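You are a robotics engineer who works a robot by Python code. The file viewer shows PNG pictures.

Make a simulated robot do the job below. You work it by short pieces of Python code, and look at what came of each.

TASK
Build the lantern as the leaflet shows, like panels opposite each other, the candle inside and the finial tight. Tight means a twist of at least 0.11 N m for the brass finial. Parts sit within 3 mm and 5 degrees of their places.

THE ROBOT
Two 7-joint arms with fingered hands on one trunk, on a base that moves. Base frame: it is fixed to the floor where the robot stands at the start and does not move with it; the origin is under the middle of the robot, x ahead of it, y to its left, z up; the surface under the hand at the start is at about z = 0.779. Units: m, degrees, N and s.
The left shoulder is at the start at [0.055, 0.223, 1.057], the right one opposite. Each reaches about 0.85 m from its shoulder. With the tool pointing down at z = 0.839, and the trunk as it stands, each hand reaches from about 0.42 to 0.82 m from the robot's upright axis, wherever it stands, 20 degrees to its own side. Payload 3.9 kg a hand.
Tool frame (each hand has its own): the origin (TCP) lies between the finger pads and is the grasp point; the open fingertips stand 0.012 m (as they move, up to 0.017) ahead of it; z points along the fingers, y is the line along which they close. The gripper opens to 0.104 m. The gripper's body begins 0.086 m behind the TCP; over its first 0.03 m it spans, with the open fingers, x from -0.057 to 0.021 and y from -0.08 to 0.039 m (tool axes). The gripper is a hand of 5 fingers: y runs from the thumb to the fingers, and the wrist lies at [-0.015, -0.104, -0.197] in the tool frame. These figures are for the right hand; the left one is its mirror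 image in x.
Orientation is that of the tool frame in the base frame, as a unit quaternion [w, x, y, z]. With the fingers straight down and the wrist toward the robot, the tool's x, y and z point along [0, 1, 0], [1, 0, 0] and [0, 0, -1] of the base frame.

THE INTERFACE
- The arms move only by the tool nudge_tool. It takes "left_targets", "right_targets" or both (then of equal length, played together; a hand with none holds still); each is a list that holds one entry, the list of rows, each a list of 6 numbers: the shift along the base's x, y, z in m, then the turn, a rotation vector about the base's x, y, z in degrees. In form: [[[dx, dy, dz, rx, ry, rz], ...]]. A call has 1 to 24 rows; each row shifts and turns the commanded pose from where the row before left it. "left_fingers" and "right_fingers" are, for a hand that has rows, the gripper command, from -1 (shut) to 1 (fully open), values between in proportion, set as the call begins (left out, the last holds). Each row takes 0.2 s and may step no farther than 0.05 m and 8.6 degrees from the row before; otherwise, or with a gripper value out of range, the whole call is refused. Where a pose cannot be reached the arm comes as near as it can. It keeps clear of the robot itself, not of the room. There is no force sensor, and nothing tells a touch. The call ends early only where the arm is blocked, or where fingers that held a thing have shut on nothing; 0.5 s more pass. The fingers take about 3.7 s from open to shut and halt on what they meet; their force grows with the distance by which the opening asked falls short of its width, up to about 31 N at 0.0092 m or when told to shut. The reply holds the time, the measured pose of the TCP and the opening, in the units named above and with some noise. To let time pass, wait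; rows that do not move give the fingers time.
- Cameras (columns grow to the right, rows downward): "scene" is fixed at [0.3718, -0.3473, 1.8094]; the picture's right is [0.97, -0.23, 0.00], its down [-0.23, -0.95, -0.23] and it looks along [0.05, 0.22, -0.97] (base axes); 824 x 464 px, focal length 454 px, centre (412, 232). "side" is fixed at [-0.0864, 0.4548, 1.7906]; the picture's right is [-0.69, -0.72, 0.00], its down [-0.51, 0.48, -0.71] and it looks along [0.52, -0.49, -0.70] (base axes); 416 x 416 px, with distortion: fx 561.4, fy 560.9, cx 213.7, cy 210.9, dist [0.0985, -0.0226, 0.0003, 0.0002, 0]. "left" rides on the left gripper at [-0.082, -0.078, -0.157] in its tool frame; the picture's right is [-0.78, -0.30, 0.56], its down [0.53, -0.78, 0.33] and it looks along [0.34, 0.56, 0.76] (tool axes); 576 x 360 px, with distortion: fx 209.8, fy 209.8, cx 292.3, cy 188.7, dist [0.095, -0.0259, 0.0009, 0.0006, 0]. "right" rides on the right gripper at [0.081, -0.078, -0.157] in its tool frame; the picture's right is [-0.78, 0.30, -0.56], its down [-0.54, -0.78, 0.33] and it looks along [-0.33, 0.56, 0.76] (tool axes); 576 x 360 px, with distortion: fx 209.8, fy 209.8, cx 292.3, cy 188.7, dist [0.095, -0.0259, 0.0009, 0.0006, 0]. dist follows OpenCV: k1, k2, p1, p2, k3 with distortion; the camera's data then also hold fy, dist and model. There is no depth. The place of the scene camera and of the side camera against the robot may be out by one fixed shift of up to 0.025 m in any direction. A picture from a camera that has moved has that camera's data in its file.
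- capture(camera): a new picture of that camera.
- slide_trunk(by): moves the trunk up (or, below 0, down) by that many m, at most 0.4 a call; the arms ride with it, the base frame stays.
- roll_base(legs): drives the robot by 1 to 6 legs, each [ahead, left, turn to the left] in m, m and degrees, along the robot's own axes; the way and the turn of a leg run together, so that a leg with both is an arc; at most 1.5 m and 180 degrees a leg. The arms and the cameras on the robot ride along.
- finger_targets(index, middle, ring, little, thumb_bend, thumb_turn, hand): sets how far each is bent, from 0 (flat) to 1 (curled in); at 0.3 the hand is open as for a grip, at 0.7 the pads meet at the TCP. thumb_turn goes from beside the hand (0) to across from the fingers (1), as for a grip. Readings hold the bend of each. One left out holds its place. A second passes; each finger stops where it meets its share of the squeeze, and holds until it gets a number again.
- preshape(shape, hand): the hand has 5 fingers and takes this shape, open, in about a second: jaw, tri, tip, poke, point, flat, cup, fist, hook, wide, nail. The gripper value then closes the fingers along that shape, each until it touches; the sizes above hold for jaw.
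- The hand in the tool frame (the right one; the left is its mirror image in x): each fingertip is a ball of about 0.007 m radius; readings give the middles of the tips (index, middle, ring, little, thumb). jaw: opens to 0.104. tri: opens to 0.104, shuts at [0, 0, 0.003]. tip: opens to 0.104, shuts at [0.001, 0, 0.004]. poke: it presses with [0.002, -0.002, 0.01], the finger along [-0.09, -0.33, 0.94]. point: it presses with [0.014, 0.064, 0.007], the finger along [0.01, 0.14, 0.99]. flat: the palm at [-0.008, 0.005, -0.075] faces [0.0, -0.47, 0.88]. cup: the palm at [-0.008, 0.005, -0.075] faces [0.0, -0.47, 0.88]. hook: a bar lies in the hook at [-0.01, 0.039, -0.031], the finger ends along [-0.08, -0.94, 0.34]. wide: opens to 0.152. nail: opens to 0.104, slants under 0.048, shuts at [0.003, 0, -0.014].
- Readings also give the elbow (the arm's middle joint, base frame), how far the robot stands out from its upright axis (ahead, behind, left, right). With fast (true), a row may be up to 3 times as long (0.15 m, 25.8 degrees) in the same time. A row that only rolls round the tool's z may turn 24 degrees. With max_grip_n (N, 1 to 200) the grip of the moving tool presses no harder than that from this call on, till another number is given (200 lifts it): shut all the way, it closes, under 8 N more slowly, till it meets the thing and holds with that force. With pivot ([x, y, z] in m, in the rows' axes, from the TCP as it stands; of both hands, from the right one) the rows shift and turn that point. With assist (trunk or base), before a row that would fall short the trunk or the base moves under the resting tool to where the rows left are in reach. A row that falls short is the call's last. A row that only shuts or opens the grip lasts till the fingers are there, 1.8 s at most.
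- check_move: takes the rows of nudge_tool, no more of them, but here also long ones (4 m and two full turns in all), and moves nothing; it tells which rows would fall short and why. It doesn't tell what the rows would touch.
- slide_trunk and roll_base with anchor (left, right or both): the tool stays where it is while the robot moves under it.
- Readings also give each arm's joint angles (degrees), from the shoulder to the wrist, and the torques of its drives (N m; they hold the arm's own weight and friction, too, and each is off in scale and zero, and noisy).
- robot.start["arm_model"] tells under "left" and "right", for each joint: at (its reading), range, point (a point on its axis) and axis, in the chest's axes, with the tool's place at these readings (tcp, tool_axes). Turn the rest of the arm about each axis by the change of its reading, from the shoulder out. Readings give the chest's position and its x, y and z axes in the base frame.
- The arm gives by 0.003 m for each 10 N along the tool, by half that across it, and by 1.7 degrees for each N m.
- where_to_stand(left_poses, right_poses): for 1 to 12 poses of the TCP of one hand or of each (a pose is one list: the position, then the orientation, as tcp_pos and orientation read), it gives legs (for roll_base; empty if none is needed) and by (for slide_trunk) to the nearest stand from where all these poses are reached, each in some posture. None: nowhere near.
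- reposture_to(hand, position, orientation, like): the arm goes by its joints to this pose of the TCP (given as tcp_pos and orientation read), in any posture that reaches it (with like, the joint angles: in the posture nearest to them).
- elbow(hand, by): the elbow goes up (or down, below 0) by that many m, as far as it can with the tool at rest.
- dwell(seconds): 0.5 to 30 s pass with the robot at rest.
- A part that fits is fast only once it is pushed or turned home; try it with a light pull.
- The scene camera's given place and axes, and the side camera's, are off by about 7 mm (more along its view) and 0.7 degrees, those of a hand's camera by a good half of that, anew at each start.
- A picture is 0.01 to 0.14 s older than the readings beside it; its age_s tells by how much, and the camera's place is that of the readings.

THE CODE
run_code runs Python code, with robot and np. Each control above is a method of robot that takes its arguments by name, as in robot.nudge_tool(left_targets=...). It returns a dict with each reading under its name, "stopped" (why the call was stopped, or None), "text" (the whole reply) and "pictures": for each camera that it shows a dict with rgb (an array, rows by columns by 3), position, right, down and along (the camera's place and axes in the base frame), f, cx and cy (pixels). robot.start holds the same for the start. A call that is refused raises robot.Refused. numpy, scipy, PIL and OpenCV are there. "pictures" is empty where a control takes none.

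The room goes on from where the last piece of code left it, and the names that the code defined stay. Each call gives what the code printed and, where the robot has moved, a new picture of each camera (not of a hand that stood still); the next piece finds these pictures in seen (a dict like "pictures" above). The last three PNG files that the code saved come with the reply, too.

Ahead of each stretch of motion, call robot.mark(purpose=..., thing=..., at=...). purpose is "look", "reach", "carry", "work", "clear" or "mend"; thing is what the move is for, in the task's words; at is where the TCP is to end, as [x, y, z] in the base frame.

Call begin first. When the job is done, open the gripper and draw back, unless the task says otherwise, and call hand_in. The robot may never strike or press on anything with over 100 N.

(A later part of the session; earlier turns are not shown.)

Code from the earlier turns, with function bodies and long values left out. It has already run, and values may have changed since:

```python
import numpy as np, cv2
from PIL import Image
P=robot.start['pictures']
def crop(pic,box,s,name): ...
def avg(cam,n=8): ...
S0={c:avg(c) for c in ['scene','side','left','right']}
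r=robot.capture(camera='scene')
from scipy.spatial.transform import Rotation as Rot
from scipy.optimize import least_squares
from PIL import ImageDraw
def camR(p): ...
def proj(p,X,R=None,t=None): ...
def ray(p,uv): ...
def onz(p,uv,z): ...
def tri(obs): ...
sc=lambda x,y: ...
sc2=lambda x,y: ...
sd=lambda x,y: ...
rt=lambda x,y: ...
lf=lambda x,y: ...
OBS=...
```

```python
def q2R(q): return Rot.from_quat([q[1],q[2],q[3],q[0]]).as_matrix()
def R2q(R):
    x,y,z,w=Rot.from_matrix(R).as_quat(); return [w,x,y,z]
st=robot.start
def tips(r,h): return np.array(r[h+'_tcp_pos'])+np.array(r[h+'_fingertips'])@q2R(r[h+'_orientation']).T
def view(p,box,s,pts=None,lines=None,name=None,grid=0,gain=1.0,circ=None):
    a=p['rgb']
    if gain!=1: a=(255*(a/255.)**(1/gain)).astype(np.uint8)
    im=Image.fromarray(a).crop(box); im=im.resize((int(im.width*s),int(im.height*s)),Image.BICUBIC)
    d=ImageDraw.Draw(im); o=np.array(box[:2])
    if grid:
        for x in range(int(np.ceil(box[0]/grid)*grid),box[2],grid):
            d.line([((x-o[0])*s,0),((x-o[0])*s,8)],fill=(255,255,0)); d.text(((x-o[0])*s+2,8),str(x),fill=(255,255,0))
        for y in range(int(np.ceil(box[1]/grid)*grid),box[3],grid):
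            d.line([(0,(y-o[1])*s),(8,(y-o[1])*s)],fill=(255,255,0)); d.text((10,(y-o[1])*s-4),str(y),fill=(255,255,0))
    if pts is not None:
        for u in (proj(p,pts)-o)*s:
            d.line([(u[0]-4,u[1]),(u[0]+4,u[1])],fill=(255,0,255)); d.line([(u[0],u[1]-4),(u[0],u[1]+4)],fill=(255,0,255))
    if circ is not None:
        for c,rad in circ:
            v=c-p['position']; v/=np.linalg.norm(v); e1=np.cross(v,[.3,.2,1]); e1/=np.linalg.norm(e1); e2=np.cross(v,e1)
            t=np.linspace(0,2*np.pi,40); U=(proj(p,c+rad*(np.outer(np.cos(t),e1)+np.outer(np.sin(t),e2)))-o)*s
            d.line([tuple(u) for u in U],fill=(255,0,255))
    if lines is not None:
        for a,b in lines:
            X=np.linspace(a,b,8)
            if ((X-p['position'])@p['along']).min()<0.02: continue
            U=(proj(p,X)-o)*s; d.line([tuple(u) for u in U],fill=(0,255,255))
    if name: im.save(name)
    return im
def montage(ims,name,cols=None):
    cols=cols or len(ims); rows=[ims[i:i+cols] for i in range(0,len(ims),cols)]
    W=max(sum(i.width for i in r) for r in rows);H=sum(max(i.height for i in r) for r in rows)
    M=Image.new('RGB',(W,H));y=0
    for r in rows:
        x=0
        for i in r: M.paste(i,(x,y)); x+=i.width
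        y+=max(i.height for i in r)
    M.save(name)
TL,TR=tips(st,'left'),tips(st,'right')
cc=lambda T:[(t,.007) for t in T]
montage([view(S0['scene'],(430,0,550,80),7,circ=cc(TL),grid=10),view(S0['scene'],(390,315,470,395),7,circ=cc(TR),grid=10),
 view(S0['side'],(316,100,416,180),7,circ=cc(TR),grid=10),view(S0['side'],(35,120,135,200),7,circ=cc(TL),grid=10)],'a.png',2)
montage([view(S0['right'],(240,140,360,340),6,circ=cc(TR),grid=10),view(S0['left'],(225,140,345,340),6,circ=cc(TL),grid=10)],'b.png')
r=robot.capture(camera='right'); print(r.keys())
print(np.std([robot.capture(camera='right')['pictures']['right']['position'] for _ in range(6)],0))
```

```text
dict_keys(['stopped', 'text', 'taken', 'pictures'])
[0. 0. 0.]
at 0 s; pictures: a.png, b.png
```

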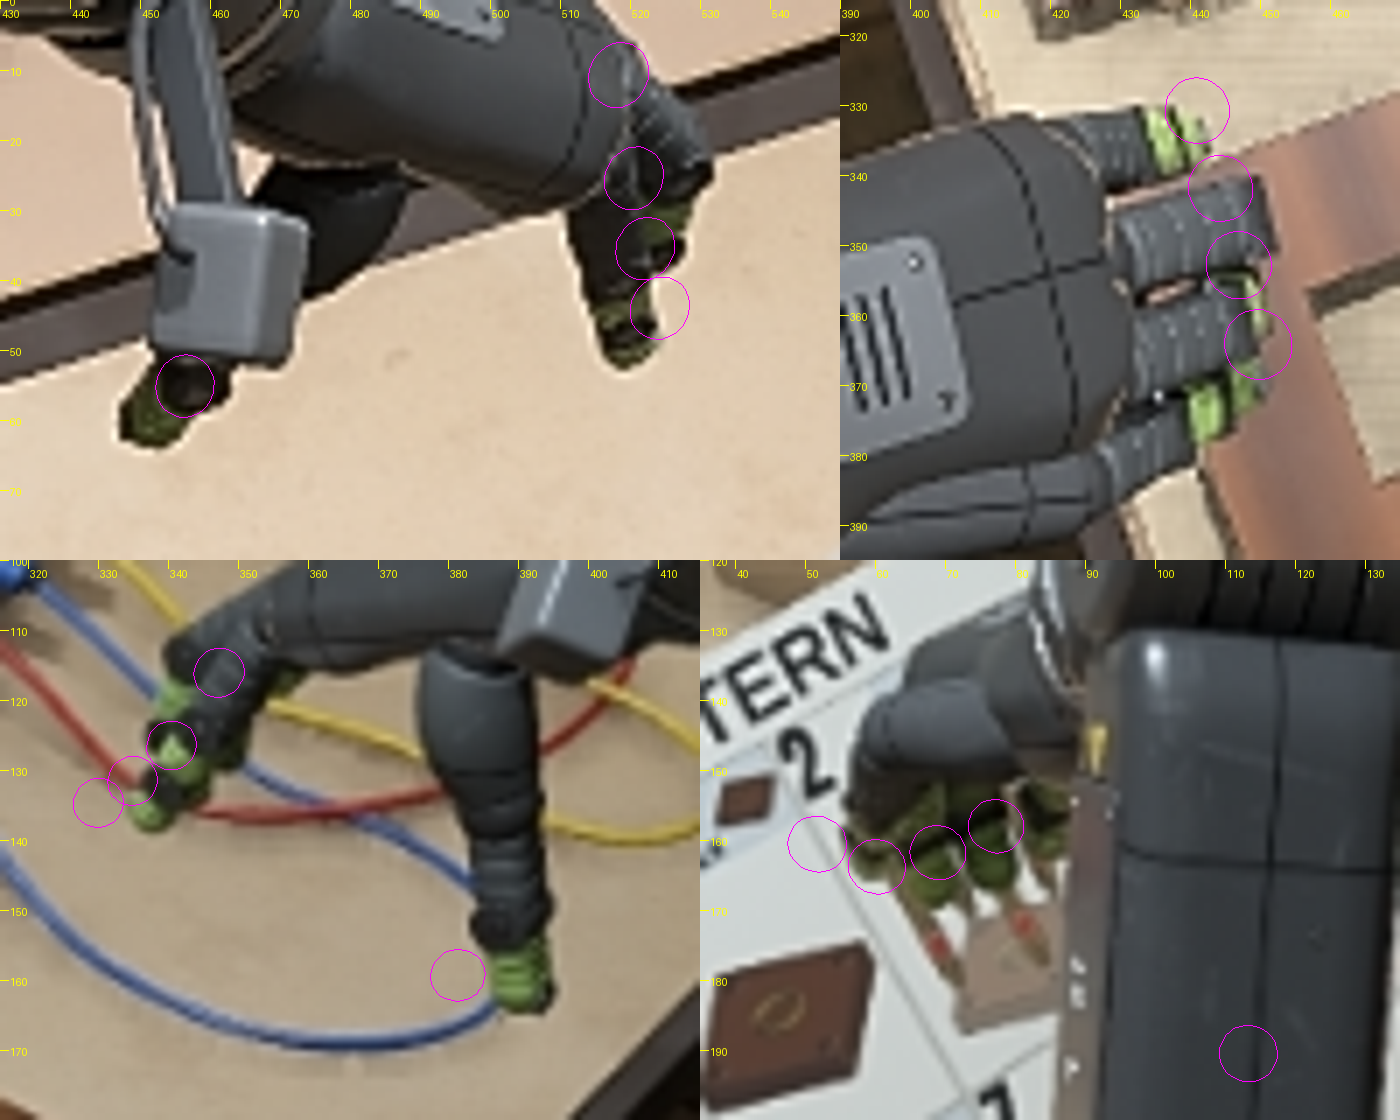

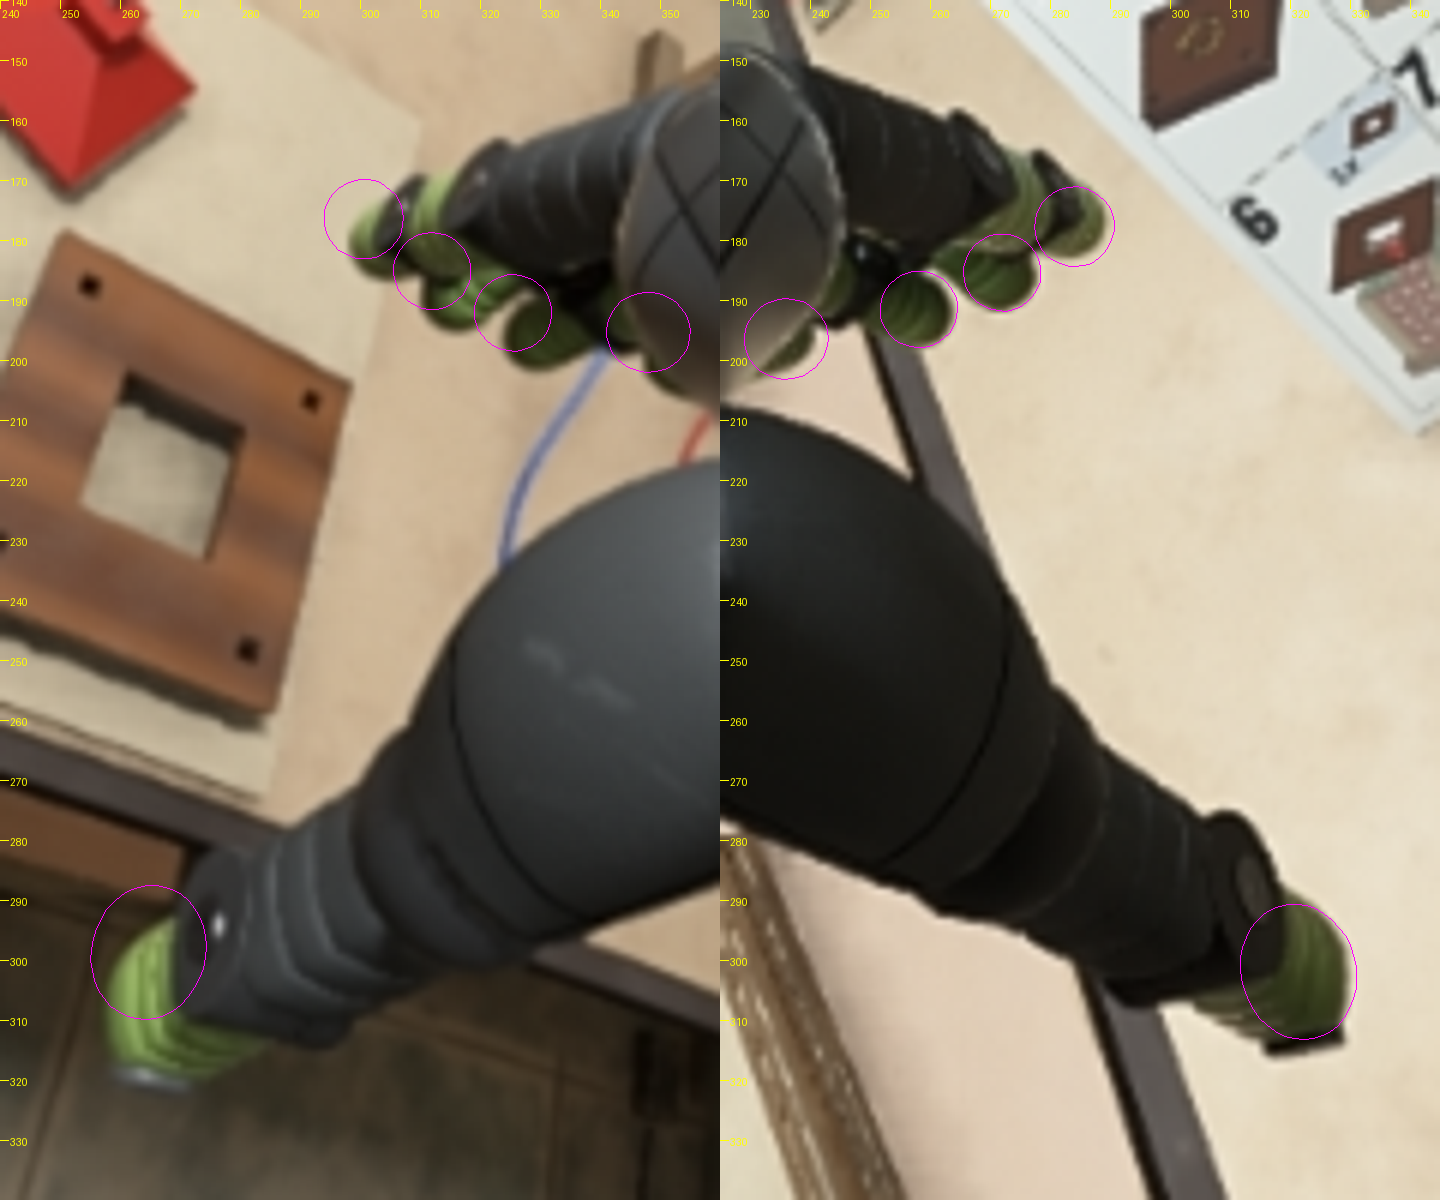

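```python
lf2=lambda x,y:(330+x/6,130+y/6)
# shots: name -> (camera, raw picture)
SH={c+'0':(c,S0[c]) for c in S0}
OB={k:{c+'0':np.array(uv) for c,uv in o.items()} for k,o in OBS.items()}
def addob(k,s,uv): OB.setdefault(k,{})[s]=np.array(uv,float)
addob('g1a','left0',lf2(859,748)); addob('g1b','left0',lf2(1449,448))
addob('g2a','left0',lf2(505,392)); addob('g2b','left0',lf2(936,119)); addob('fin','left0',lf2(1046,133))
addob('r1a','left0',lf2(335,1014)); addob('r1b','left0',lf2(764,792)); addob('r2a','left0',lf2(110,653)); addob('r2b','left0',lf2(430,441))
addob('r1a','scene0',sc(361,136)); addob('r1b','scene0',sc(431,302)); addob('r2a','scene0',sc(529,80)); addob('r2b','scene0',sc(602,243))
addob('r1a','side0',sd(88,637)); addob('r1b','side0',sd(296,468)); addob('r2b','side0',sd(104,343)); addob('r1b','right0',rt(382,43))
addob('cand','left0',lf2(668,1163)); addob('cand','scene0',sc2(727,388)); addob('cand','side0',sd(275,853))
addob('b_pp','left0',lf2(1394,705)); addob('b_pp','scene0',sc(433,599)); addob('b_pp','right0',rt(788,637)); addob('b_pp','side0',sd(603,537))
addob('b_mp','scene0',sc(187,689)); addob('b_mp','right0',rt(529,946)); addob('b_mp','side0',sd(913,738))
addob('b_pm','scene0',sc(533,848)); addob('b_pm','right0',rt(1138,825)); addob('b_pm','side0',sd(836,326))
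addob('b_mm','scene0',sc(279,944)); addob('b_mm','right0',rt(992,1118)); addob('b_mm','side0',sd(1140,500))
FO=[('scene0',TL[4],(451.3,59.6)),('scene0',TL[0],(519,48.5)),('side0',TR[4],(390.3,160.8)),('side0',TR[0],(337.6,135.6)),
('side0',TL[3],(59,162)),('side0',TL[2],(67,165.8)),('side0',TL[1],(76.5,163.5)),
('right0',TR[0],(303.8,180.5)),('right0',TR[1],(316,189.3)),('right0',TR[2],(329.7,196)),('right0',TR[4],(267.5,307)),
('left0',TL[0],(283.3,177.3)),('left0',TL[1],(271.8,185.8)),('left0',TL[2],(257.7,191.8)),('left0',TL[4],(321,302))]
CAMS=['scene','side','left','right']
CAL={c:np.zeros(6) for c in CAMS}
def corr(c,p,x=None):
    x=CAL[c] if x is None else x
    R=camR(p); q=dict(p); q['position']=p['position']+R@x[:3]
    R2=R@Rot.from_rotvec(x[3:]).as_matrix(); q['right'],q['down'],q['along']=R2.T; return q
def C(s): return corr(*SH[s])
def BA(verbose=True):
    keys=[k for k in OB if len(OB[k])>=2]
    X0=np.array([tri([(C(s),uv) for s,uv in OB[k].items()])[0] for k in keys])
    def f(x):
        cal={c:x[6*i:6*i+6] for i,c in enumerate(CAMS)}; sh=x[24:27]; X=x[27:].reshape(-1,3)
        Q={s:corr(c,p,cal[c]) for s,(c,p) in SH.items()}; RR={s:camR(q) for s,q in Q.items()}
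        r=[]
        for k,Xk in zip(keys,X):
            for s,uv in OB[k].items(): r+=list((proj(Q[s],Xk,RR[s])[0]-uv)/0.35)
        for s,Xf,uv in FO: r+=list((proj(Q[s],Xf,RR[s])[0]-uv)/0.9)
        for c in CAMS:
            if c in('scene','side'): r+=list((camR(S0[c])@cal[c][:3]-sh)/0.006)+list(cal[c][3:]/np.radians(.6))
            else: r+=list(cal[c][:3]/0.003)+list(cal[c][3:]/np.radians(.4))
        r+=list(sh/0.015)
        D=dict(zip(keys,X))
        for g in (['h_mp','h_pp','h_pm','h_mm','b_mp','b_pp','b_pm','b_mm'],['f_pp','f_pm','f_mm','f_mp'],['p1','p2','p3','p4'],['g1a','g1b','g2a','g2b','r1a','r1b','r2a','r2b']):
            z=np.array([D[k][2] for k in g]); r+=list((z-z.mean())/0.0004)
        return np.array(r)
    x0=np.r_[np.concatenate([CAL[c] for c in CAMS]),np.zeros(3),X0.ravel()]
    s=least_squares(f,x0,loss='soft_l1',x_scale=0.001)
    for i,c in enumerate(CAMS): CAL[c]=s.x[6*i:6*i+6]; print(c,CAL[c][:3]*1000,np.degrees(CAL[c][3:]))
    print('shift',s.x[24:27],'rms',np.sqrt(np.mean(s.fun**2)))
    sg=np.sqrt(np.diag(np.linalg.inv(s.jac.T@s.jac)))[27:].reshape(-1,3)
    D=dict(zip(keys,s.x[27:].reshape(-1,3)))
    if verbose:
        for k,g in zip(keys,sg): print(k,D[k],(g*1000).round(1),{sn:list((proj(C(sn),D[k])[0]-uv).round(1)) for sn,uv in OB[k].items() if np.abs(proj(C(sn),D[k])[0]-uv).max()>.6})
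        for sn,Xf,uv in FO: print(sn,(proj(C(sn),Xf)[0]-uv).round(1),end='; ')
    return D
D=BA()
```

```text
scene [  5.3292 -12.0511   0.7502] [-0.2559  0.1589  0.1982]
side [-10.6817  -6.3654   5.986 ] [-0.1337 -0.2042  0.1335]
left [ 0.6515 -0.4326  2.0432] [-0.237  -0.0971 -0.0501]
right [-1.4306 -3.0145  3.8997] [ 0.2621 -0.4959 -0.0722]
shift [0.0099 0.0053 0.0011] rms 1.0608636736698487
h_mp [ 0.4118 -0.1701  0.8199] [1.1 1.  2. ] {}
h_pp [ 0.523  -0.1578  0.82  ] [1.4 1.  2. ] {}
h_pm [ 0.5346 -0.2683  0.82  ] [1.5 1.1 2. ] {}
h_mm [ 0.4234 -0.2808  0.8199] [1.3 1.2 2. ] {}
ring [ 0.4731 -0.2195  0.8255] [1.3 1.1 2.3] {}
f_pp [ 0.5449 -0.3657  0.8158] [1.7 1.4 2.5] {}
f_pm [ 0.5572 -0.4766  0.8157] [1.9 1.8 2.5] {}
f_mm [ 0.4459 -0.4884  0.8157] [1.6 1.8 2.5] {}
f_mp [ 0.4339 -0.3779  0.8157] [1.5 1.5 2.5] {}
p1 [ 0.429  -0.0885  0.9797] [0.8 0.8 1.3] {'scene0': [np.float64(-0.0), np.float64(-0.7)]}
p2 [ 0.4246 -0.0415  0.9796] [0.9 0.9 1.4] {}
p3 [0.4191 0.0062 0.9795] [1.  0.9 1.4] {}
p4 [0.4147 0.0534 0.9794] [1.1 1.  1.4] {}
r_a [ 0.6155 -0.2553  0.8034] [1.8 1.2 2.6] {}
r_b [ 0.7023 -0.2851  0.803 ] [2.1 1.3 2.7] {}
r_c [ 0.6726 -0.3697  0.805 ] [2.3 1.6 3.8] {}
r_d [ 0.5863 -0.3411  0.8038] [1.8 1.4 2.7] {}
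g1a [ 0.5593 -0.0304  0.94  ] [1.  0.7 1.5] {'scene0': [np.float64(0.2), np.float64(-0.7)]}
g1b [ 0.57   -0.1302  0.94  ] [1.  0.7 1.5] {'side0': [np.float64(0.4), np.float64(-0.9)]}
g2a [ 0.6538 -0.021   0.94  ] [1.2 0.7 1.5] {}
g2b [ 0.6638 -0.1195  0.94  ] [1.3 0.8 1.5] {'side0': [np.float64(0.4), np.float64(-0.9)]}
fin [ 0.6838 -0.1703  0.8373] [1.8 1.2 2.3] {}
r1a [0.5468 0.0877 0.9402] [1.  0.8 1.5] {}
r1b [ 0.5577 -0.0111  0.9402] [0.9 0.7 1.5] {}
r2a [0.6403 0.0977 0.9401] [1.2 1.  1.5] {}
r2b [ 0.6513 -0.0004  0.94  ] [1.2 0.7 1.5] {}
cand [0.4982 0.0545 0.84  ] [1.2 1.  2. ] {'side0': [np.float64(0.8), np.float64(-0.0)]}
b_pp [ 0.5378 -0.1367  0.8197] [1.5 1.1 2. ] {'left0': [np.float64(4.7), np.float64(-1.1)], 'right0': [np.float64(-1.1), np.float64(-0.2)]}
b_mp [ 0.3916 -0.1538  0.8197] [1.1 1.  2. ] {}
b_pm [ 0.5539 -0.2846  0.82  ] [1.6 1.2 2. ] {}
b_mm [ 0.4078 -0.3009  0.8199] [1.3 1.2 2. ] {}
scene0 [0.2 0.1]; scene0 [ 0.4 -0.2]; side0 [-0.  -0.2]; side0 [0.4 0.2]; side0 [0. 1.]; side0 [0.5 0.4]; side0 [-0.4  0.6]; right0 [ 0.2 -0.3]; right0 [-0.5 -0.4]; right0 [-0.4  0. ]; right0 [ 0.3 -0.1]; left0 [ 0.4 -0.1]; left0 [-0.2 -0.9]; left0 [-0.1 -0.7]; left0 [0.1 0.7];
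at 0 s; pictures: none, as the robot has not moved
```

```python
del OB['b_pp']['left0']
T=lambda **o: tri([(C(s),np.array(uv)) for s,uv in o.items()])
print('mat corner pm',T(scene0=sc(997,1139),right0=rt(1551,802)))
print('mat corner mm',T(scene0=sc(384,1378),right0=rt(1420,1366)))
print('rack top mm',T(scene0=sc2(482,1358),right0=rt(441,831),side0=sd(797,783)))
print('rack top pm',T(scene0=sc2(697,1290),right0=rt(527,742)))
print('rack top mp',T(scene0=sc2(157,468),side0=sd(447,1128)))
print('rack bot mm',T(scene0=sc2(484,1385),right0=rt(446,864),side0=sd(797,815)))
print('p1 top mm',T(scene0=sc2(513,1060),right0=rt(285,483),side0=sd(766,500)))
print('p1 top mp',T(scene0=sc2(467,947),right0=rt(162,424),side0=sd(731,532)))
print('p1 top pm',T(scene0=sc2(627,1020),right0=rt(349,433)))
print('p1 bot mm',T(scene0=sc2(520,1278),right0=rt(402,787),side0=sd(752,778)))
print('base bot mp',T(right0=rt(535,975),side0=sd(908,779)))
print('g1 bot b',T(right0=rt(803,622),scene0=sc(469,587)))
print('g1 bot a',T(left0=lf2(857,828),side0=sd(368,715)))
print('g2 bot a',T(left0=lf2(588,548),scene0=sc(553,385)))
print('roof boss top',T(scene0=sc(722,855),side0=sd(726,136),right0=rt(1296,705)))
print('roof stud top',T(scene0=sc(725,853),side0=sd(729,116),right0=rt(1305,694)))
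def Rz(d): return Rot.from_euler('z',d,degrees=True).as_matrix()
def boxl(c,h,R):
    import itertools
    V={s:np.array(c)+R@(np.array(s)*h) for s in itertools.product([-1,1],repeat=3)}
    return [(V[a],V[b]) for a in V for b in V if a<b and sum(x!=y for x,y in zip(a,b))==1]
YAW=6.2
L=[]
for k in ['p1','p2','p3','p4']:
    L+=boxl(np.r_[D[k][:2],(.966+.824)/2],np.array([.0105,.0105,.071]),Rz(YAW))
montage([view(C('side0'),(170,225,265,360),8,lines=L,grid=10),view(C('right0'),(0,30,115,180),7,lines=L,grid=10,gain=1.4)],'a.png')
montage([view(C('side0'),(170,275,265,360),10,gain=1.5),view(C('right0'),(10,110,115,180),9,gain=1.7)],'b.png')
```

```text
mat corner pm (array([ 0.7605, -0.4926,  0.7904]), [array([ 0. , -0.2]), array([0.1, 0.1])])
mat corner mm (array([ 0.4076, -0.5321,  0.7853]), [array([-0.2,  0.2]), array([-0. , -0.2])])
rack top mm (array([ 0.4109, -0.1121,  0.8124]), [array([ 0.6, -0.1]), array([-1.4,  1.1]), array([-0.3, -0.5])])
rack top pm (array([ 0.4514, -0.1097,  0.8168]), [array([-0. , -0.1]), array([0.1, 0. ])])
rack top mp (array([0.3897, 0.0749, 0.8162]), [array([ 0.2, -0.2]), array([0.3, 0.1])])
rack bot mm (array([ 0.4097, -0.1129,  0.7924]), [array([0.2, 0. ]), array([-0.5,  0.2]), array([-0. , -0.1])])
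p1 top mm (array([ 0.4212, -0.0995,  0.9642]), [array([-0. ,  0.1]), array([ 0.2, -0.3]), array([0.1, 0.1])])
p1 top mp (array([ 0.4183, -0.0802,  0.9655]), [array([0. , 0.3]), array([-0.2, -0.8]), array([0.1, 0.2])])
p1 top pm (array([ 0.4407, -0.0962,  0.9614]), [array([-0.1, -0.1]), array([0.5, 0.1])])
p1 bot mm (array([ 0.4195, -0.0989,  0.8171]), [array([-0.2, -0.4]), array([0.9, 0.1]), array([0.1, 0.1])])
base bot mp (array([ 0.3914, -0.1539,  0.7928]), [array([ 0.3, -0.6]), array([0.4, 0.3])])
g1 bot b (array([ 0.5635, -0.13  ,  0.7944]), [array([-0.1, -0. ]), array([0., 0.])])
g1 bot a (array([ 0.5514, -0.0308,  0.7924]), [array([-0.9, -0.2]), array([ 0.5, -0.1])])
g2 bot a (array([ 0.6453, -0.0223,  0.7908]), [array([0.1, 0.1]), array([ 0.1, -0. ])])
roof boss top (array([ 0.6453, -0.3135,  0.8476]), [array([0.2, 0.3]), array([ 0. , -0.2]), array([-0.4, -0.1])])
roof stud top (array([ 0.6437, -0.3132,  0.8599]), [array([0.2, 0.3]), array([ 0.1, -0.2]), array([-0.4, -0.1])])
at 0 s; pictures: a.png, b.png
```

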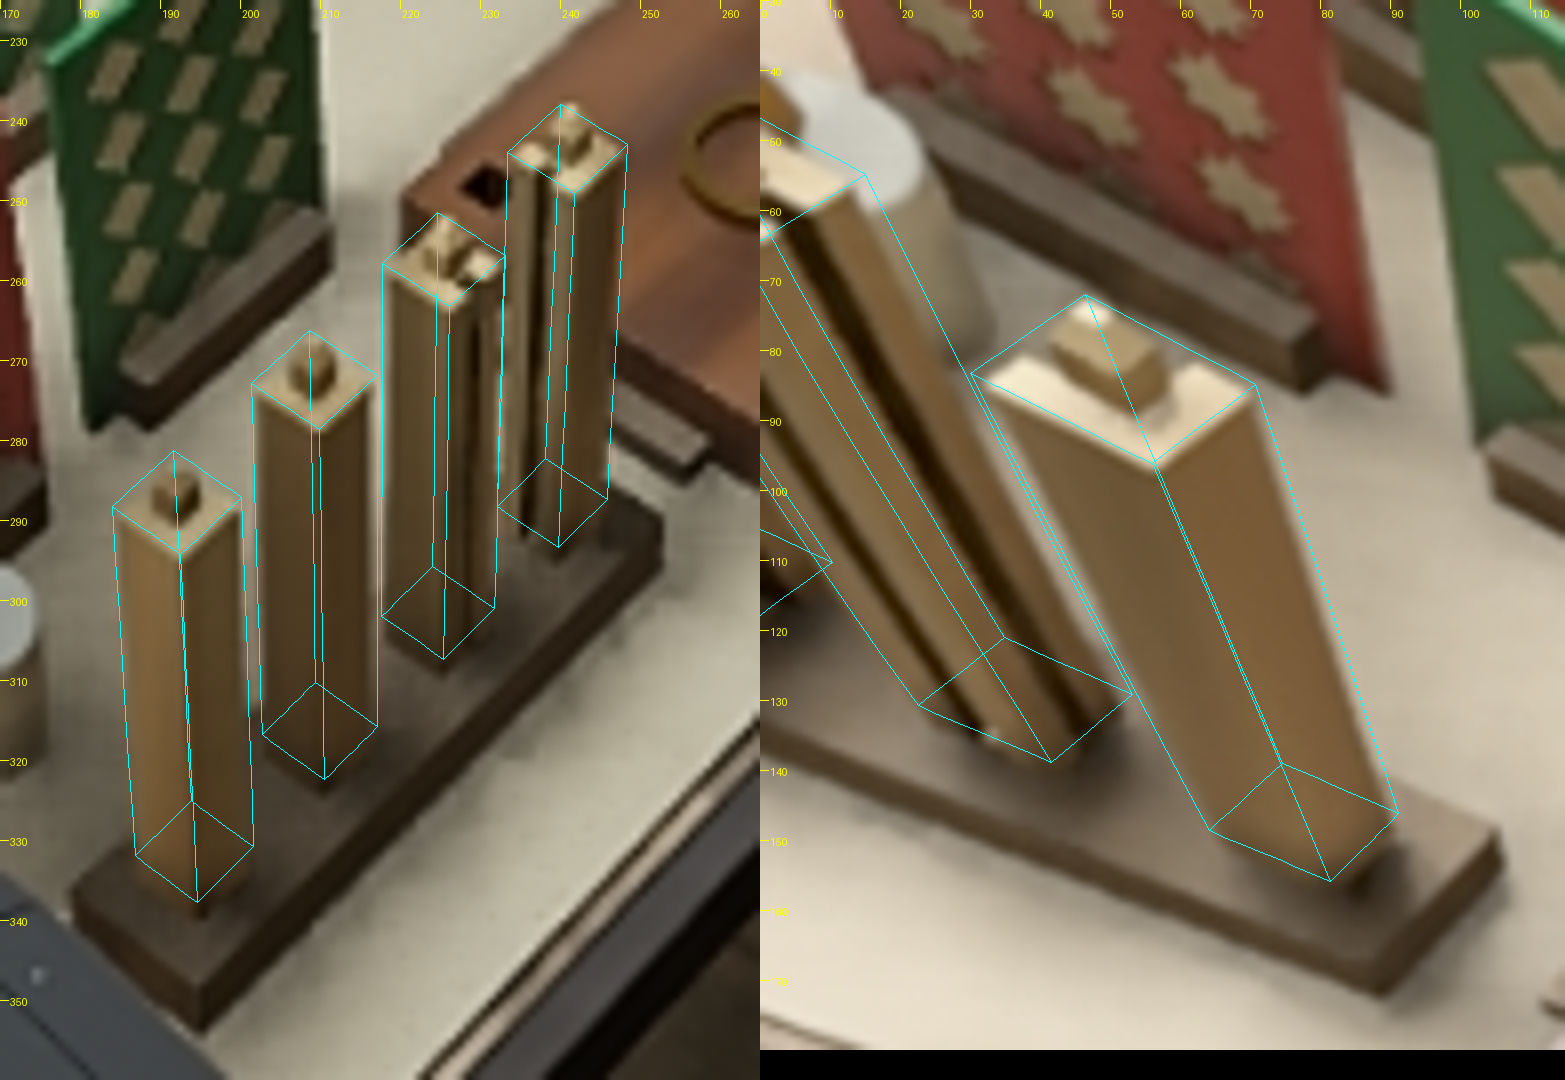

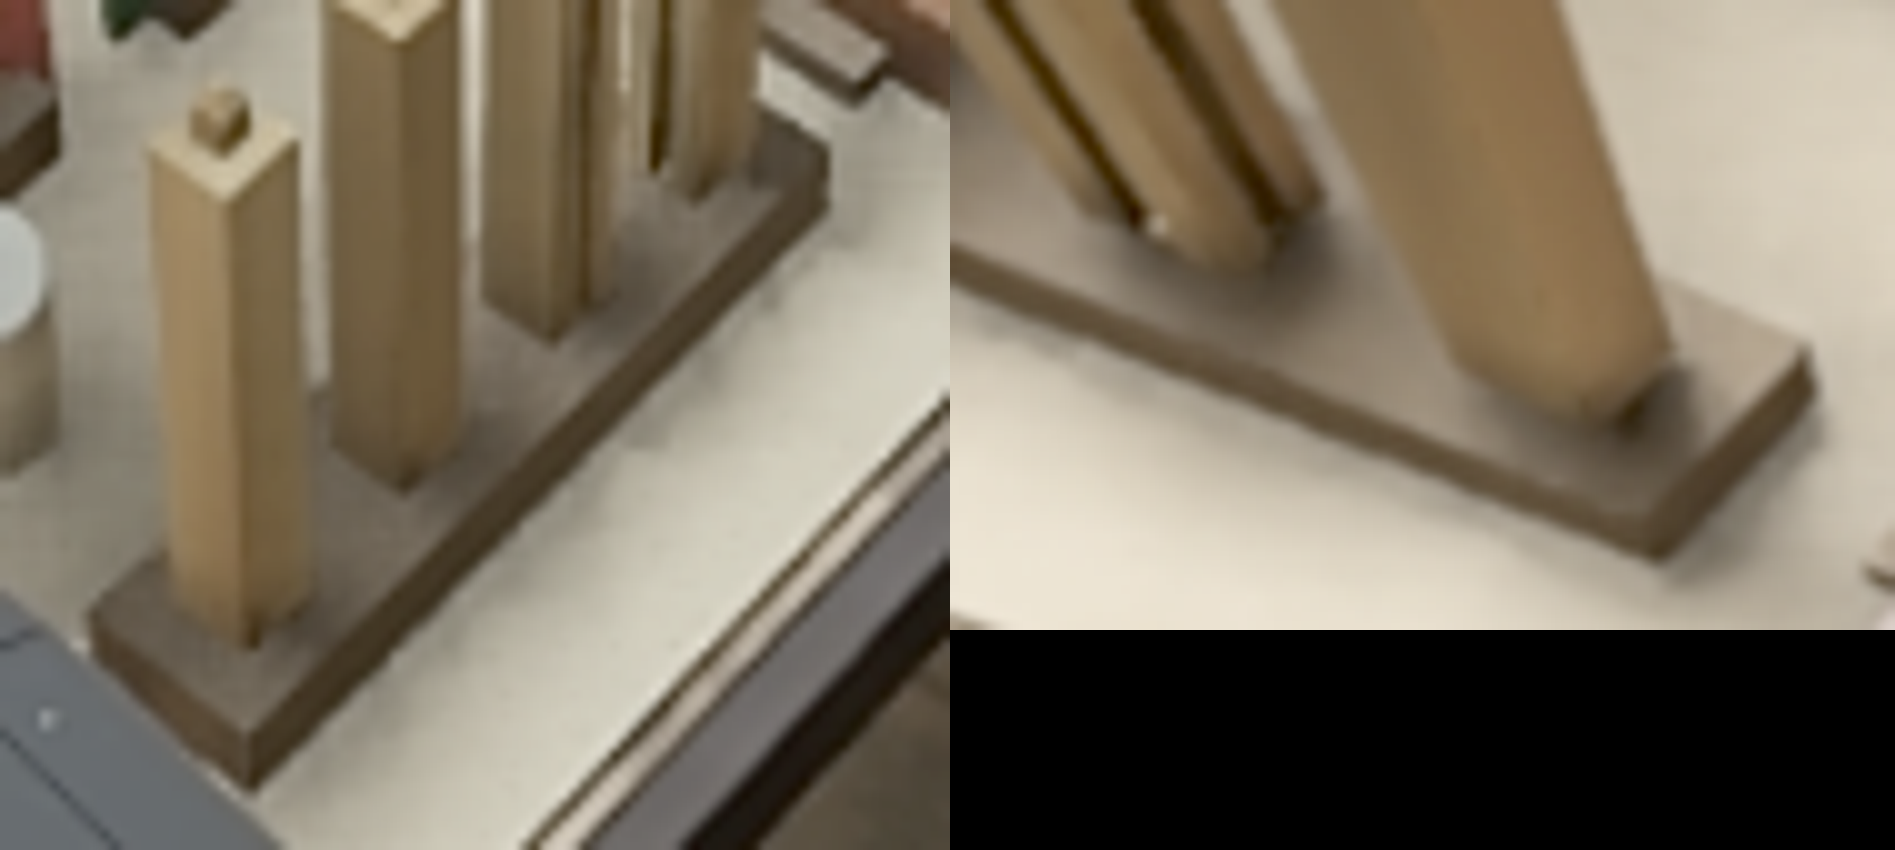

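```python
R0=np.array([[0,1,0],[1,0,0],[0,0,-1.]]).T
def RT(yaw,pitch=0,roll=0):  # tool orientation: yaw about base z, pitch about tool x, roll about tool y
    return Rz(yaw)@R0@Rot.from_euler('x',pitch,degrees=True).as_matrix()@Rot.from_euler('y',roll,degrees=True).as_matrix()
AM=robot.start['arm_model']
def fk(h,q):
    m=AM[h]; R=np.eye(3); t=np.zeros(3); pts=[]
    for i in range(7):
        a=np.array(m['axis'][i]); a/=np.linalg.norm(a); p=np.array(m['point'][i])
        pts.append(R@p+t)
        Ri=Rot.from_rotvec(a*np.radians(q[i]-m['at'][i])).as_matrix()
        t=R@(p-Ri@p)+t; R=R@Ri
    return R@np.array(m['tcp'])+t, R@np.array(m['tool_axes']).T, np.array(pts)
def ik(h,pos,R,cp,cR,q0):
    lo,hi=np.array(AM[h]['range']).T; mid=(lo+hi)/2; half=(hi-lo)/2
    pc=cR.T@(np.array(pos)-cp); Rc=cR.T@R
    def f(q):
        p,Rr,_=fk(h,q); return np.r_[(p-pc)*1000,np.degrees(Rot.from_matrix(Rr@Rc.T).as_rotvec())*3,((q-mid)/half)**3*1.0]
    s=least_squares(f,np.clip(q0,lo+1,hi-1),bounds=(lo,hi),max_nfev=60)
    return s.x,np.linalg.norm(s.fun[:6])
cp=np.array(st['chest position']); cR=np.array(st['chest axes']).T
poses={'p1':([.429,-.088,.945],6),'p4':([.415,.053,.945],6),'p4up':([.415,.053,1.0],6),'pm':([.535,-.268,.95],96),'mm':([.423,-.281,.95],96),'mp':([.412,-.17,.95],6),
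'cand':([.498,.054,.83],-10),'r2':([.646,.05,.925],6),'r2up':([.646,.05,1.11],6),'pan_n':([.418,-.225,1.11],6),'pan_l':([.467,-.164,1.11],96),'pan_r':([.479,-.275,1.11],96),'fin0':([.473,-.219,1.04],-50),'fin1':([.473,-.219,1.04],140),'frame':([.545,-.42,.81],6)}
for dx,dz in [(0,0),(0,.2),(-.1,.2)]:
    print('----',dx,dz)
    for k,(p,y) in poses.items():
        q,e=ik('right',p,RT(y),cp+[dx,0,dz],cR,st['right_joint angles']); print(k,q.round(0),round(e,1))
r=robot.where_to_stand(right_poses=[list(p)+R2q(RT(y)) for p,y in list(poses.values())[3:15]]); print(r['text'])
```

```text
---- 0 0
p1 [ -41.  144.   66.  130. -103.   68.  -89.] 0.0
p4 [ -66.  147.   90.  128. -114.   71.  -87.] 68.1
p4up [ -56.  147.   90.  126. -104.   70.  -89.] 68.1
pm [ -34.  147.    9.   76. -164.  -70. -115.] 33.8
mm [ -15.  147.   -6.  101. -164.  -64. -121.] 22.9
mp [ -28.  129.   52.  136. -101.   62. -100.] 0.0
cand [ -66.  147.   68.  119. -127.   55.  -72.] 102.3
r2 [ -66.  147.   76.   99. -119.   42. -104.] 108.3
r2up [ -58.  147.   90.   94. -105.   52. -116.] 117.6
pan_n [ -11.  125.   58.  117.  -73.   75. -130.] 0.0
pan_l [ -66.  138.  122.  103.  -73.   95. -172.] 120.7
pan_r [ -66.  128.  124.   99.  -72.  103. -172.] 161.1
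fin0 [-28. 144.  59. 111. -85.  95. -69.] 0.0
fin1 [ -66.  135.  114.  122.  -78.   95. -172.] 254.5
frame [  82.   75.  -78.   96. -106.   50. -161.] 0.0
---- 0 0.2
p1 [ -66.  147.   49.  129. -144.   60.  -69.] 15.9
p4 [ -66.  147.   55.  128. -143.   45.  -68.] 106.1
p4up [ -66.  147.   64.  129. -134.   52.  -74.] 87.8
pm [ -58.  147.   15.   75. -164.  -54. -128.] 21.0
mm [ -45.  146.    1.   99. -164.  -43. -134.] 0.0
mp [ -60.  137.   39.  135. -151.   59.  -70.] 0.0
cand [ -66.  147.   43.  117. -148.   33.  -54.] 182.9
r2 [ -66.  147.   52.  102. -141.   26.  -80.] 164.1
r2up [ -66.  147.   74.   99. -120.   41. -103.] 109.9
pan_n [ -24.  121.   36.  137. -110.   55. -106.] 0.0
pan_l [ -29.  147.   15.  103. -164.  -47. -113.] 34.1
pan_r [ -29.  147.    2.   91. -164.  -63. -121.] 22.1
fin0 [ -52.  145.   51.  120. -108.   84.  -47.] 0.0
fin1 [ -42.  147.    9.   90. -164.  -66. -157.] 81.0
frame [  59.   63.  -80.   79. -119.   26. -157.] 0.1
---- -0.1 0.2
p1 [ -66.  147.   50.  111. -137.   45.  -82.] 27.2
p4 [ -66.  147.   55.  116. -140.   37.  -75.] 116.9
p4up [ -66.  147.   62.  116. -133.   43.  -82.] 97.2
pm [ -66.  147.   24.   60. -164.  -54. -127.] 55.3
mm [ -57.  147.   12.   76. -164.  -55. -129.] 15.9
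mp [ -62.  141.   44.  115. -139.   46.  -83.] 0.0
cand [ -66.  147.   45.  107. -147.   28.  -59.] 207.5
r2 [ -66.  147.   52.   94. -142.   20.  -82.] 212.1
r2up [ -66.  147.   71.   90. -122.   30. -106.] 155.9
pan_n [ -37.  130.   44.  117. -104.   48. -116.] 0.0
pan_l [ -43.  147.   24.   83. -164.  -52. -113.] 54.6
pan_r [ -45.  147.   14.   66. -164.  -70. -117.] 38.6
fin0 [ -65.  147.   64.   97. -113.   86.  -64.] 0.0
fin1 [ -53.  147.   19.   71. -164.  -71. -154.] 101.2
frame [  79.   46. -106.   52.  -90.   20. -172.] 8.1
legs: [[0.075, 0.0, 0.0]]
by: 0.2
at 0 s; pictures: scene, side
```

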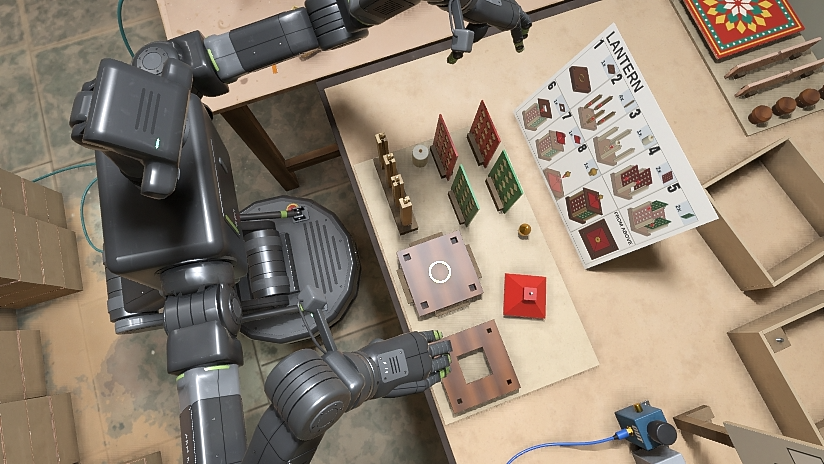

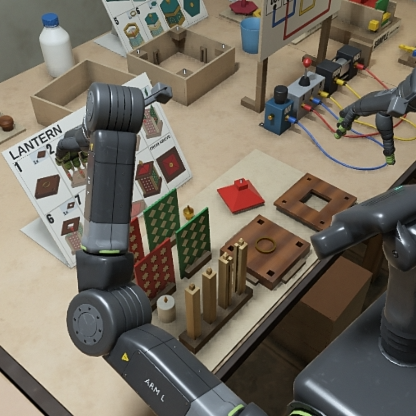

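```python
import time
def rv(a,t):
    K=np.array([[0,-a[2],a[1]],[a[2],0,-a[0]],[-a[1],a[0],0]]); return np.eye(3)+np.sin(t)*K+(1-np.cos(t))*K@K
AX={h:np.array(AM[h]['axis'])/np.linalg.norm(AM[h]['axis'],axis=1)[:,None] for h in AM}; PT={h:np.array(AM[h]['point']) for h in AM}
def fkj(h,q):
    m=AM[h]; R=np.eye(3); t=np.zeros(3); pts=[];ax=[]
    for i in range(7):
        a=AX[h][i]; p=PT[h][i]; pts.append(R@p+t); ax.append(R@a)
        Ri=rv(a,np.radians(q[i]-m['at'][i])); t=R@(p-Ri@p)+t; R=R@Ri
    P=R@np.array(m['tcp'])+t; pts=np.array(pts);ax=np.array(ax)
    return P,R@np.array(m['tool_axes']).T,pts,np.r_[np.cross(ax,P-pts).T,ax.T]
def ik(h,pos,R,cp,cR,q0,n=80):
    lo,hi=np.array(AM[h]['range']).T; mid=(lo+hi)/2; half=(hi-lo)/2
    pc=cR.T@(np.array(pos)-cp); Rc=cR.T@R; q=np.array(q0,float)
    for i in range(n):
        p,Rr,_,J=fkj(h,q); e=np.r_[pc-p,Rot.from_matrix(Rc@Rr.T).as_rotvec()*.2]; J=J*np.r_[1,1,1,.2,.2,.2][:,None]
        Ji=J.T@np.linalg.inv(J@J.T+1e-5*np.eye(6)); g=-((q-mid)/half)**3*.15*(i<n-8)
        d=np.degrees(Ji@e+(np.eye(7)-Ji@J)@g); d*=min(1,12/(np.abs(d).max()+1e-9)); q=np.clip(q+d,lo,hi)
    return q,np.linalg.norm(e)*1000
for dx,dz in [(0,.1),(0,.2),(-.08,.2)]:
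    print('----',dx,dz)
    for k,(p,y) in poses.items():
        q,e=ik('right',p,RT(y),cp+[dx,0,dz],cR,[70,40,-50,90,50,-80,0]); print(k,q.round(0),round(e,1),'elbow',(cp+[dx,0,dz]+cR@fkj('right',q)[2][3]).round(2))
```

```text
---- 0 0.1
p1 [ 90.  39. -83. 132.  48. -92.  84.] 0.0 elbow [ 0.32 -0.42  1.12]
p4 [ 99.  11. -93. 118.  52. -94. 100.] 0.0 elbow [ 0.38 -0.27  1.15]
p4up [110.  12. -92. 117.  63. -92. 100.] 0.0 elbow [ 0.37 -0.27  1.22]
pm [ 78.  48. -56.  74. 107. -92. -71.] 0.0 elbow [ 0.28 -0.45  1.08]
mm [ 66.  66. -49. 103. 113. -86. -63.] 0.0 elbow [ 0.18 -0.52  1.09]
mp [ 81.  57. -73. 139.  50. -88.  73.] 0.0 elbow [ 0.24 -0.49  1.1 ]
cand [  63.    5.  -73.   94.   16. -100.   81.] 0.0 elbow [ 0.32 -0.23  0.97]
r2 [ 85.   4. -73.  66.  41. -76.  55.] 0.0 elbow [ 0.37 -0.22  1.08]
r2up [108.   1. -74.  59.  61. -84.  50.] 0.0 elbow [ 0.38 -0.21  1.21]
pan_n [109.  64. -67. 130.  82. -93.  58.] 0.0 elbow [ 0.21 -0.51  1.19]
pan_l [ 96.  45. -58.  92. 116. -94. -41.] 0.0 elbow [ 0.3  -0.44  1.16]
pan_r [  97.   54.  -58.   83.  120. -102.  -56.] 0.0 elbow [ 0.26 -0.48  1.16]
fin0 [ 118.   44.  -97.  119.   73. -109.  119.] 0.0 elbow [ 0.29 -0.43  1.24]
fin1 [  97.   41.  -71.   77.  123. -112.  -92.] 0.0 elbow [ 0.31 -0.42  1.15]
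frame [ 41.  64. -39.  91.  60. -50.  14.] 0.0 elbow [ 0.15 -0.51  1.04]
---- 0 0.2
p1 [ 57.  37. -69. 128.  24. -92.  70.] 0.0 elbow [ 0.26 -0.4   1.08]
p4 [  63.   11.  -79.  114.   20. -102.   79.] 0.0 elbow [ 0.32 -0.27  1.07]
p4up [ 86.  12. -90. 117.  40. -98.  95.] 0.0 elbow [ 0.37 -0.27  1.18]
pm [ 66.  45. -52.  70. 100. -87. -79.] 0.0 elbow [ 0.27 -0.44  1.13]
mm [ 51.  63. -46.  99. 105. -79. -71.] 0.0 elbow [ 0.17 -0.51  1.14]
mp [ 50.  53. -61. 135.  28. -84.  65.] 0.0 elbow [ 0.2  -0.47  1.1 ]
cand [ 43.  -0. -61.  84.  -5. -88.  70.] 0.0 elbow [ 0.24 -0.2   0.99]
r2 [ 72.   1. -69.  61.  28. -69.  52.] 0.0 elbow [ 0.35 -0.21  1.12]
r2up [ 96.   4. -75.  66.  51. -80.  54.] 0.0 elbow [ 0.38 -0.23  1.25]
pan_n [ 88.  68. -65. 137.  65. -85.  61.] 0.0 elbow [ 0.19 -0.52  1.24]
pan_l [ 83.  48. -58.  98. 109. -86. -46.] 0.0 elbow [ 0.28 -0.46  1.2 ]
pan_r [ 82.  57. -56.  89. 114. -93. -62.] 0.0 elbow [ 0.24 -0.49  1.21]
fin0 [  98.   44.  -92.  120.   57. -109.  122.] 0.0 elbow [ 0.3  -0.44  1.25]
fin1 [  85.   42.  -71.   79.  115. -105.  -98.] 0.0 elbow [ 0.3  -0.43  1.2 ]
frame [ 34.  55. -38.  79.  56. -40.   8.] 0.0 elbow [ 0.15 -0.49  1.09]
---- -0.08 0.2
p1 [ 63.  34. -68. 112.  29. -84.  63.] 0.0 elbow [ 0.21 -0.39  1.1 ]
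p4 [ 69.  11. -77. 100.  25. -91.  73.] 0.0 elbow [ 0.26 -0.27  1.1 ]
p4up [ 83.  12. -83. 103.  38. -91.  80.] 0.0 elbow [ 0.29 -0.27  1.17]
pm [ 77.  26. -46.  34.  88. -94. -95.] 0.0 elbow [ 0.26 -0.35  1.16]
mm [ 62.  51. -51.  79. 102. -85. -77.] 0.0 elbow [ 0.16 -0.47  1.14]
mp [ 58.  48. -61. 119.  34. -78.  57.] 0.0 elbow [ 0.16 -0.45  1.11]
cand [ 55.  -3. -65.  65.   5. -77.  71.] 0.0 elbow [ 0.22 -0.19  1.04]
r2 [ 85. -22. -55.   2.  33. -44.  27.] 5.5 elbow [ 0.27 -0.08  1.2 ]
r2up [ 98. -12. -61.  26.  44. -69.  31.] 0.0 elbow [ 0.29 -0.14  1.26]
pan_n [ 89.  60. -67. 121.  63. -82.  53.] 0.0 elbow [ 0.15 -0.5   1.23]
pan_l [ 87.  37. -59.  76. 106. -91. -57.] 0.0 elbow [ 0.24 -0.41  1.21]
pan_r [ 88.  43. -57.  64. 108. -99. -71.] 0.0 elbow [ 0.22 -0.44  1.22]
fin0 [  92.   38.  -84.  102.   50. -106.  108.] 0.0 elbow [ 0.24 -0.41  1.23]
fin1 [  89.   27.  -69.   49.  107. -113. -112.] 0.0 elbow [ 0.27 -0.36  1.21]
frame [ 48.  41. -36.  56.  58. -44.  -9.] 0.0 elbow [ 0.15 -0.43  1.07]
at 0 s; pictures: none, as the robot has not moved
```

```python
robot.mark(purpose='reach',thing='post',at=[0.415,0.053,1.02])
r=robot.slide_trunk(by=0.19,anchor='both'); print(r['text']); LAST=r
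```

```text
time_s: 3.6
left_tcp_pos: [0.6133, 0.0873, 1.1329]
left_orientation: [-0.001, 0.707, 0.707, 0.0]
left_finger_gap: 0.1036
left_shape: jaw
left_bend: [0.3, 0.3, 0.3, 0.3, 0.3, 0.97]
left_fingertips: [[-0.0059, 0.0577, 0.0033], [0.011, 0.0592, 0.0036], [0.0277, 0.0603, -0.0005], [0.0431, 0.0567, -0.019], [-0.0003, -0.0601, 0.002]]
left_joint angles: [70.4, 10.7, -39.7, 77.3, 28.3, -97.9, 35.3]
left_joint torques: [20.38, -1.81, 4.4, 1.34, -0.94, 0.21, -0.19]
left_elbow: [0.3203, 0.2709, 1.1599]
right_tcp_pos: [0.3591, -0.3534, 1.102]
right_orientation: [-0.002, 0.707, 0.707, 0.0]
right_finger_gap: 0.1035
right_shape: jaw
right_bend: [0.3, 0.3, 0.3, 0.3, 0.3, 0.97]
right_fingertips: [[0.0063, 0.0582, 0.0028], [-0.0109, 0.0591, 0.0043], [-0.0272, 0.0586, -0.0002], [-0.0427, 0.0573, -0.0187], [0.0, -0.0587, 0.0013]]
right_joint angles: [-14.4, 85.0, 27.7, 133.5, -109.2, 75.1, -137.2]
right_joint torques: [5.17, 12.45, 7.36, -0.21, -0.49, -0.7, 0.09]
right_elbow: [0.0211, -0.5501, 1.2318]
trunk travel left (down, up): [-0.37, 0.021]
robot x, y, heading: [0.0014, -0.0008, -0.0]
stands out: [0.69, 0.319, 0.346, 0.623]
chest position: [-0.0278, -0.0022, 1.2556]
chest axes: [[1.0, 0.0, -0.0035], [0.0, 1.0, 0.0016], [0.0035, -0.0016, 1.0]]
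at 4 s; pictures: scene, side
```

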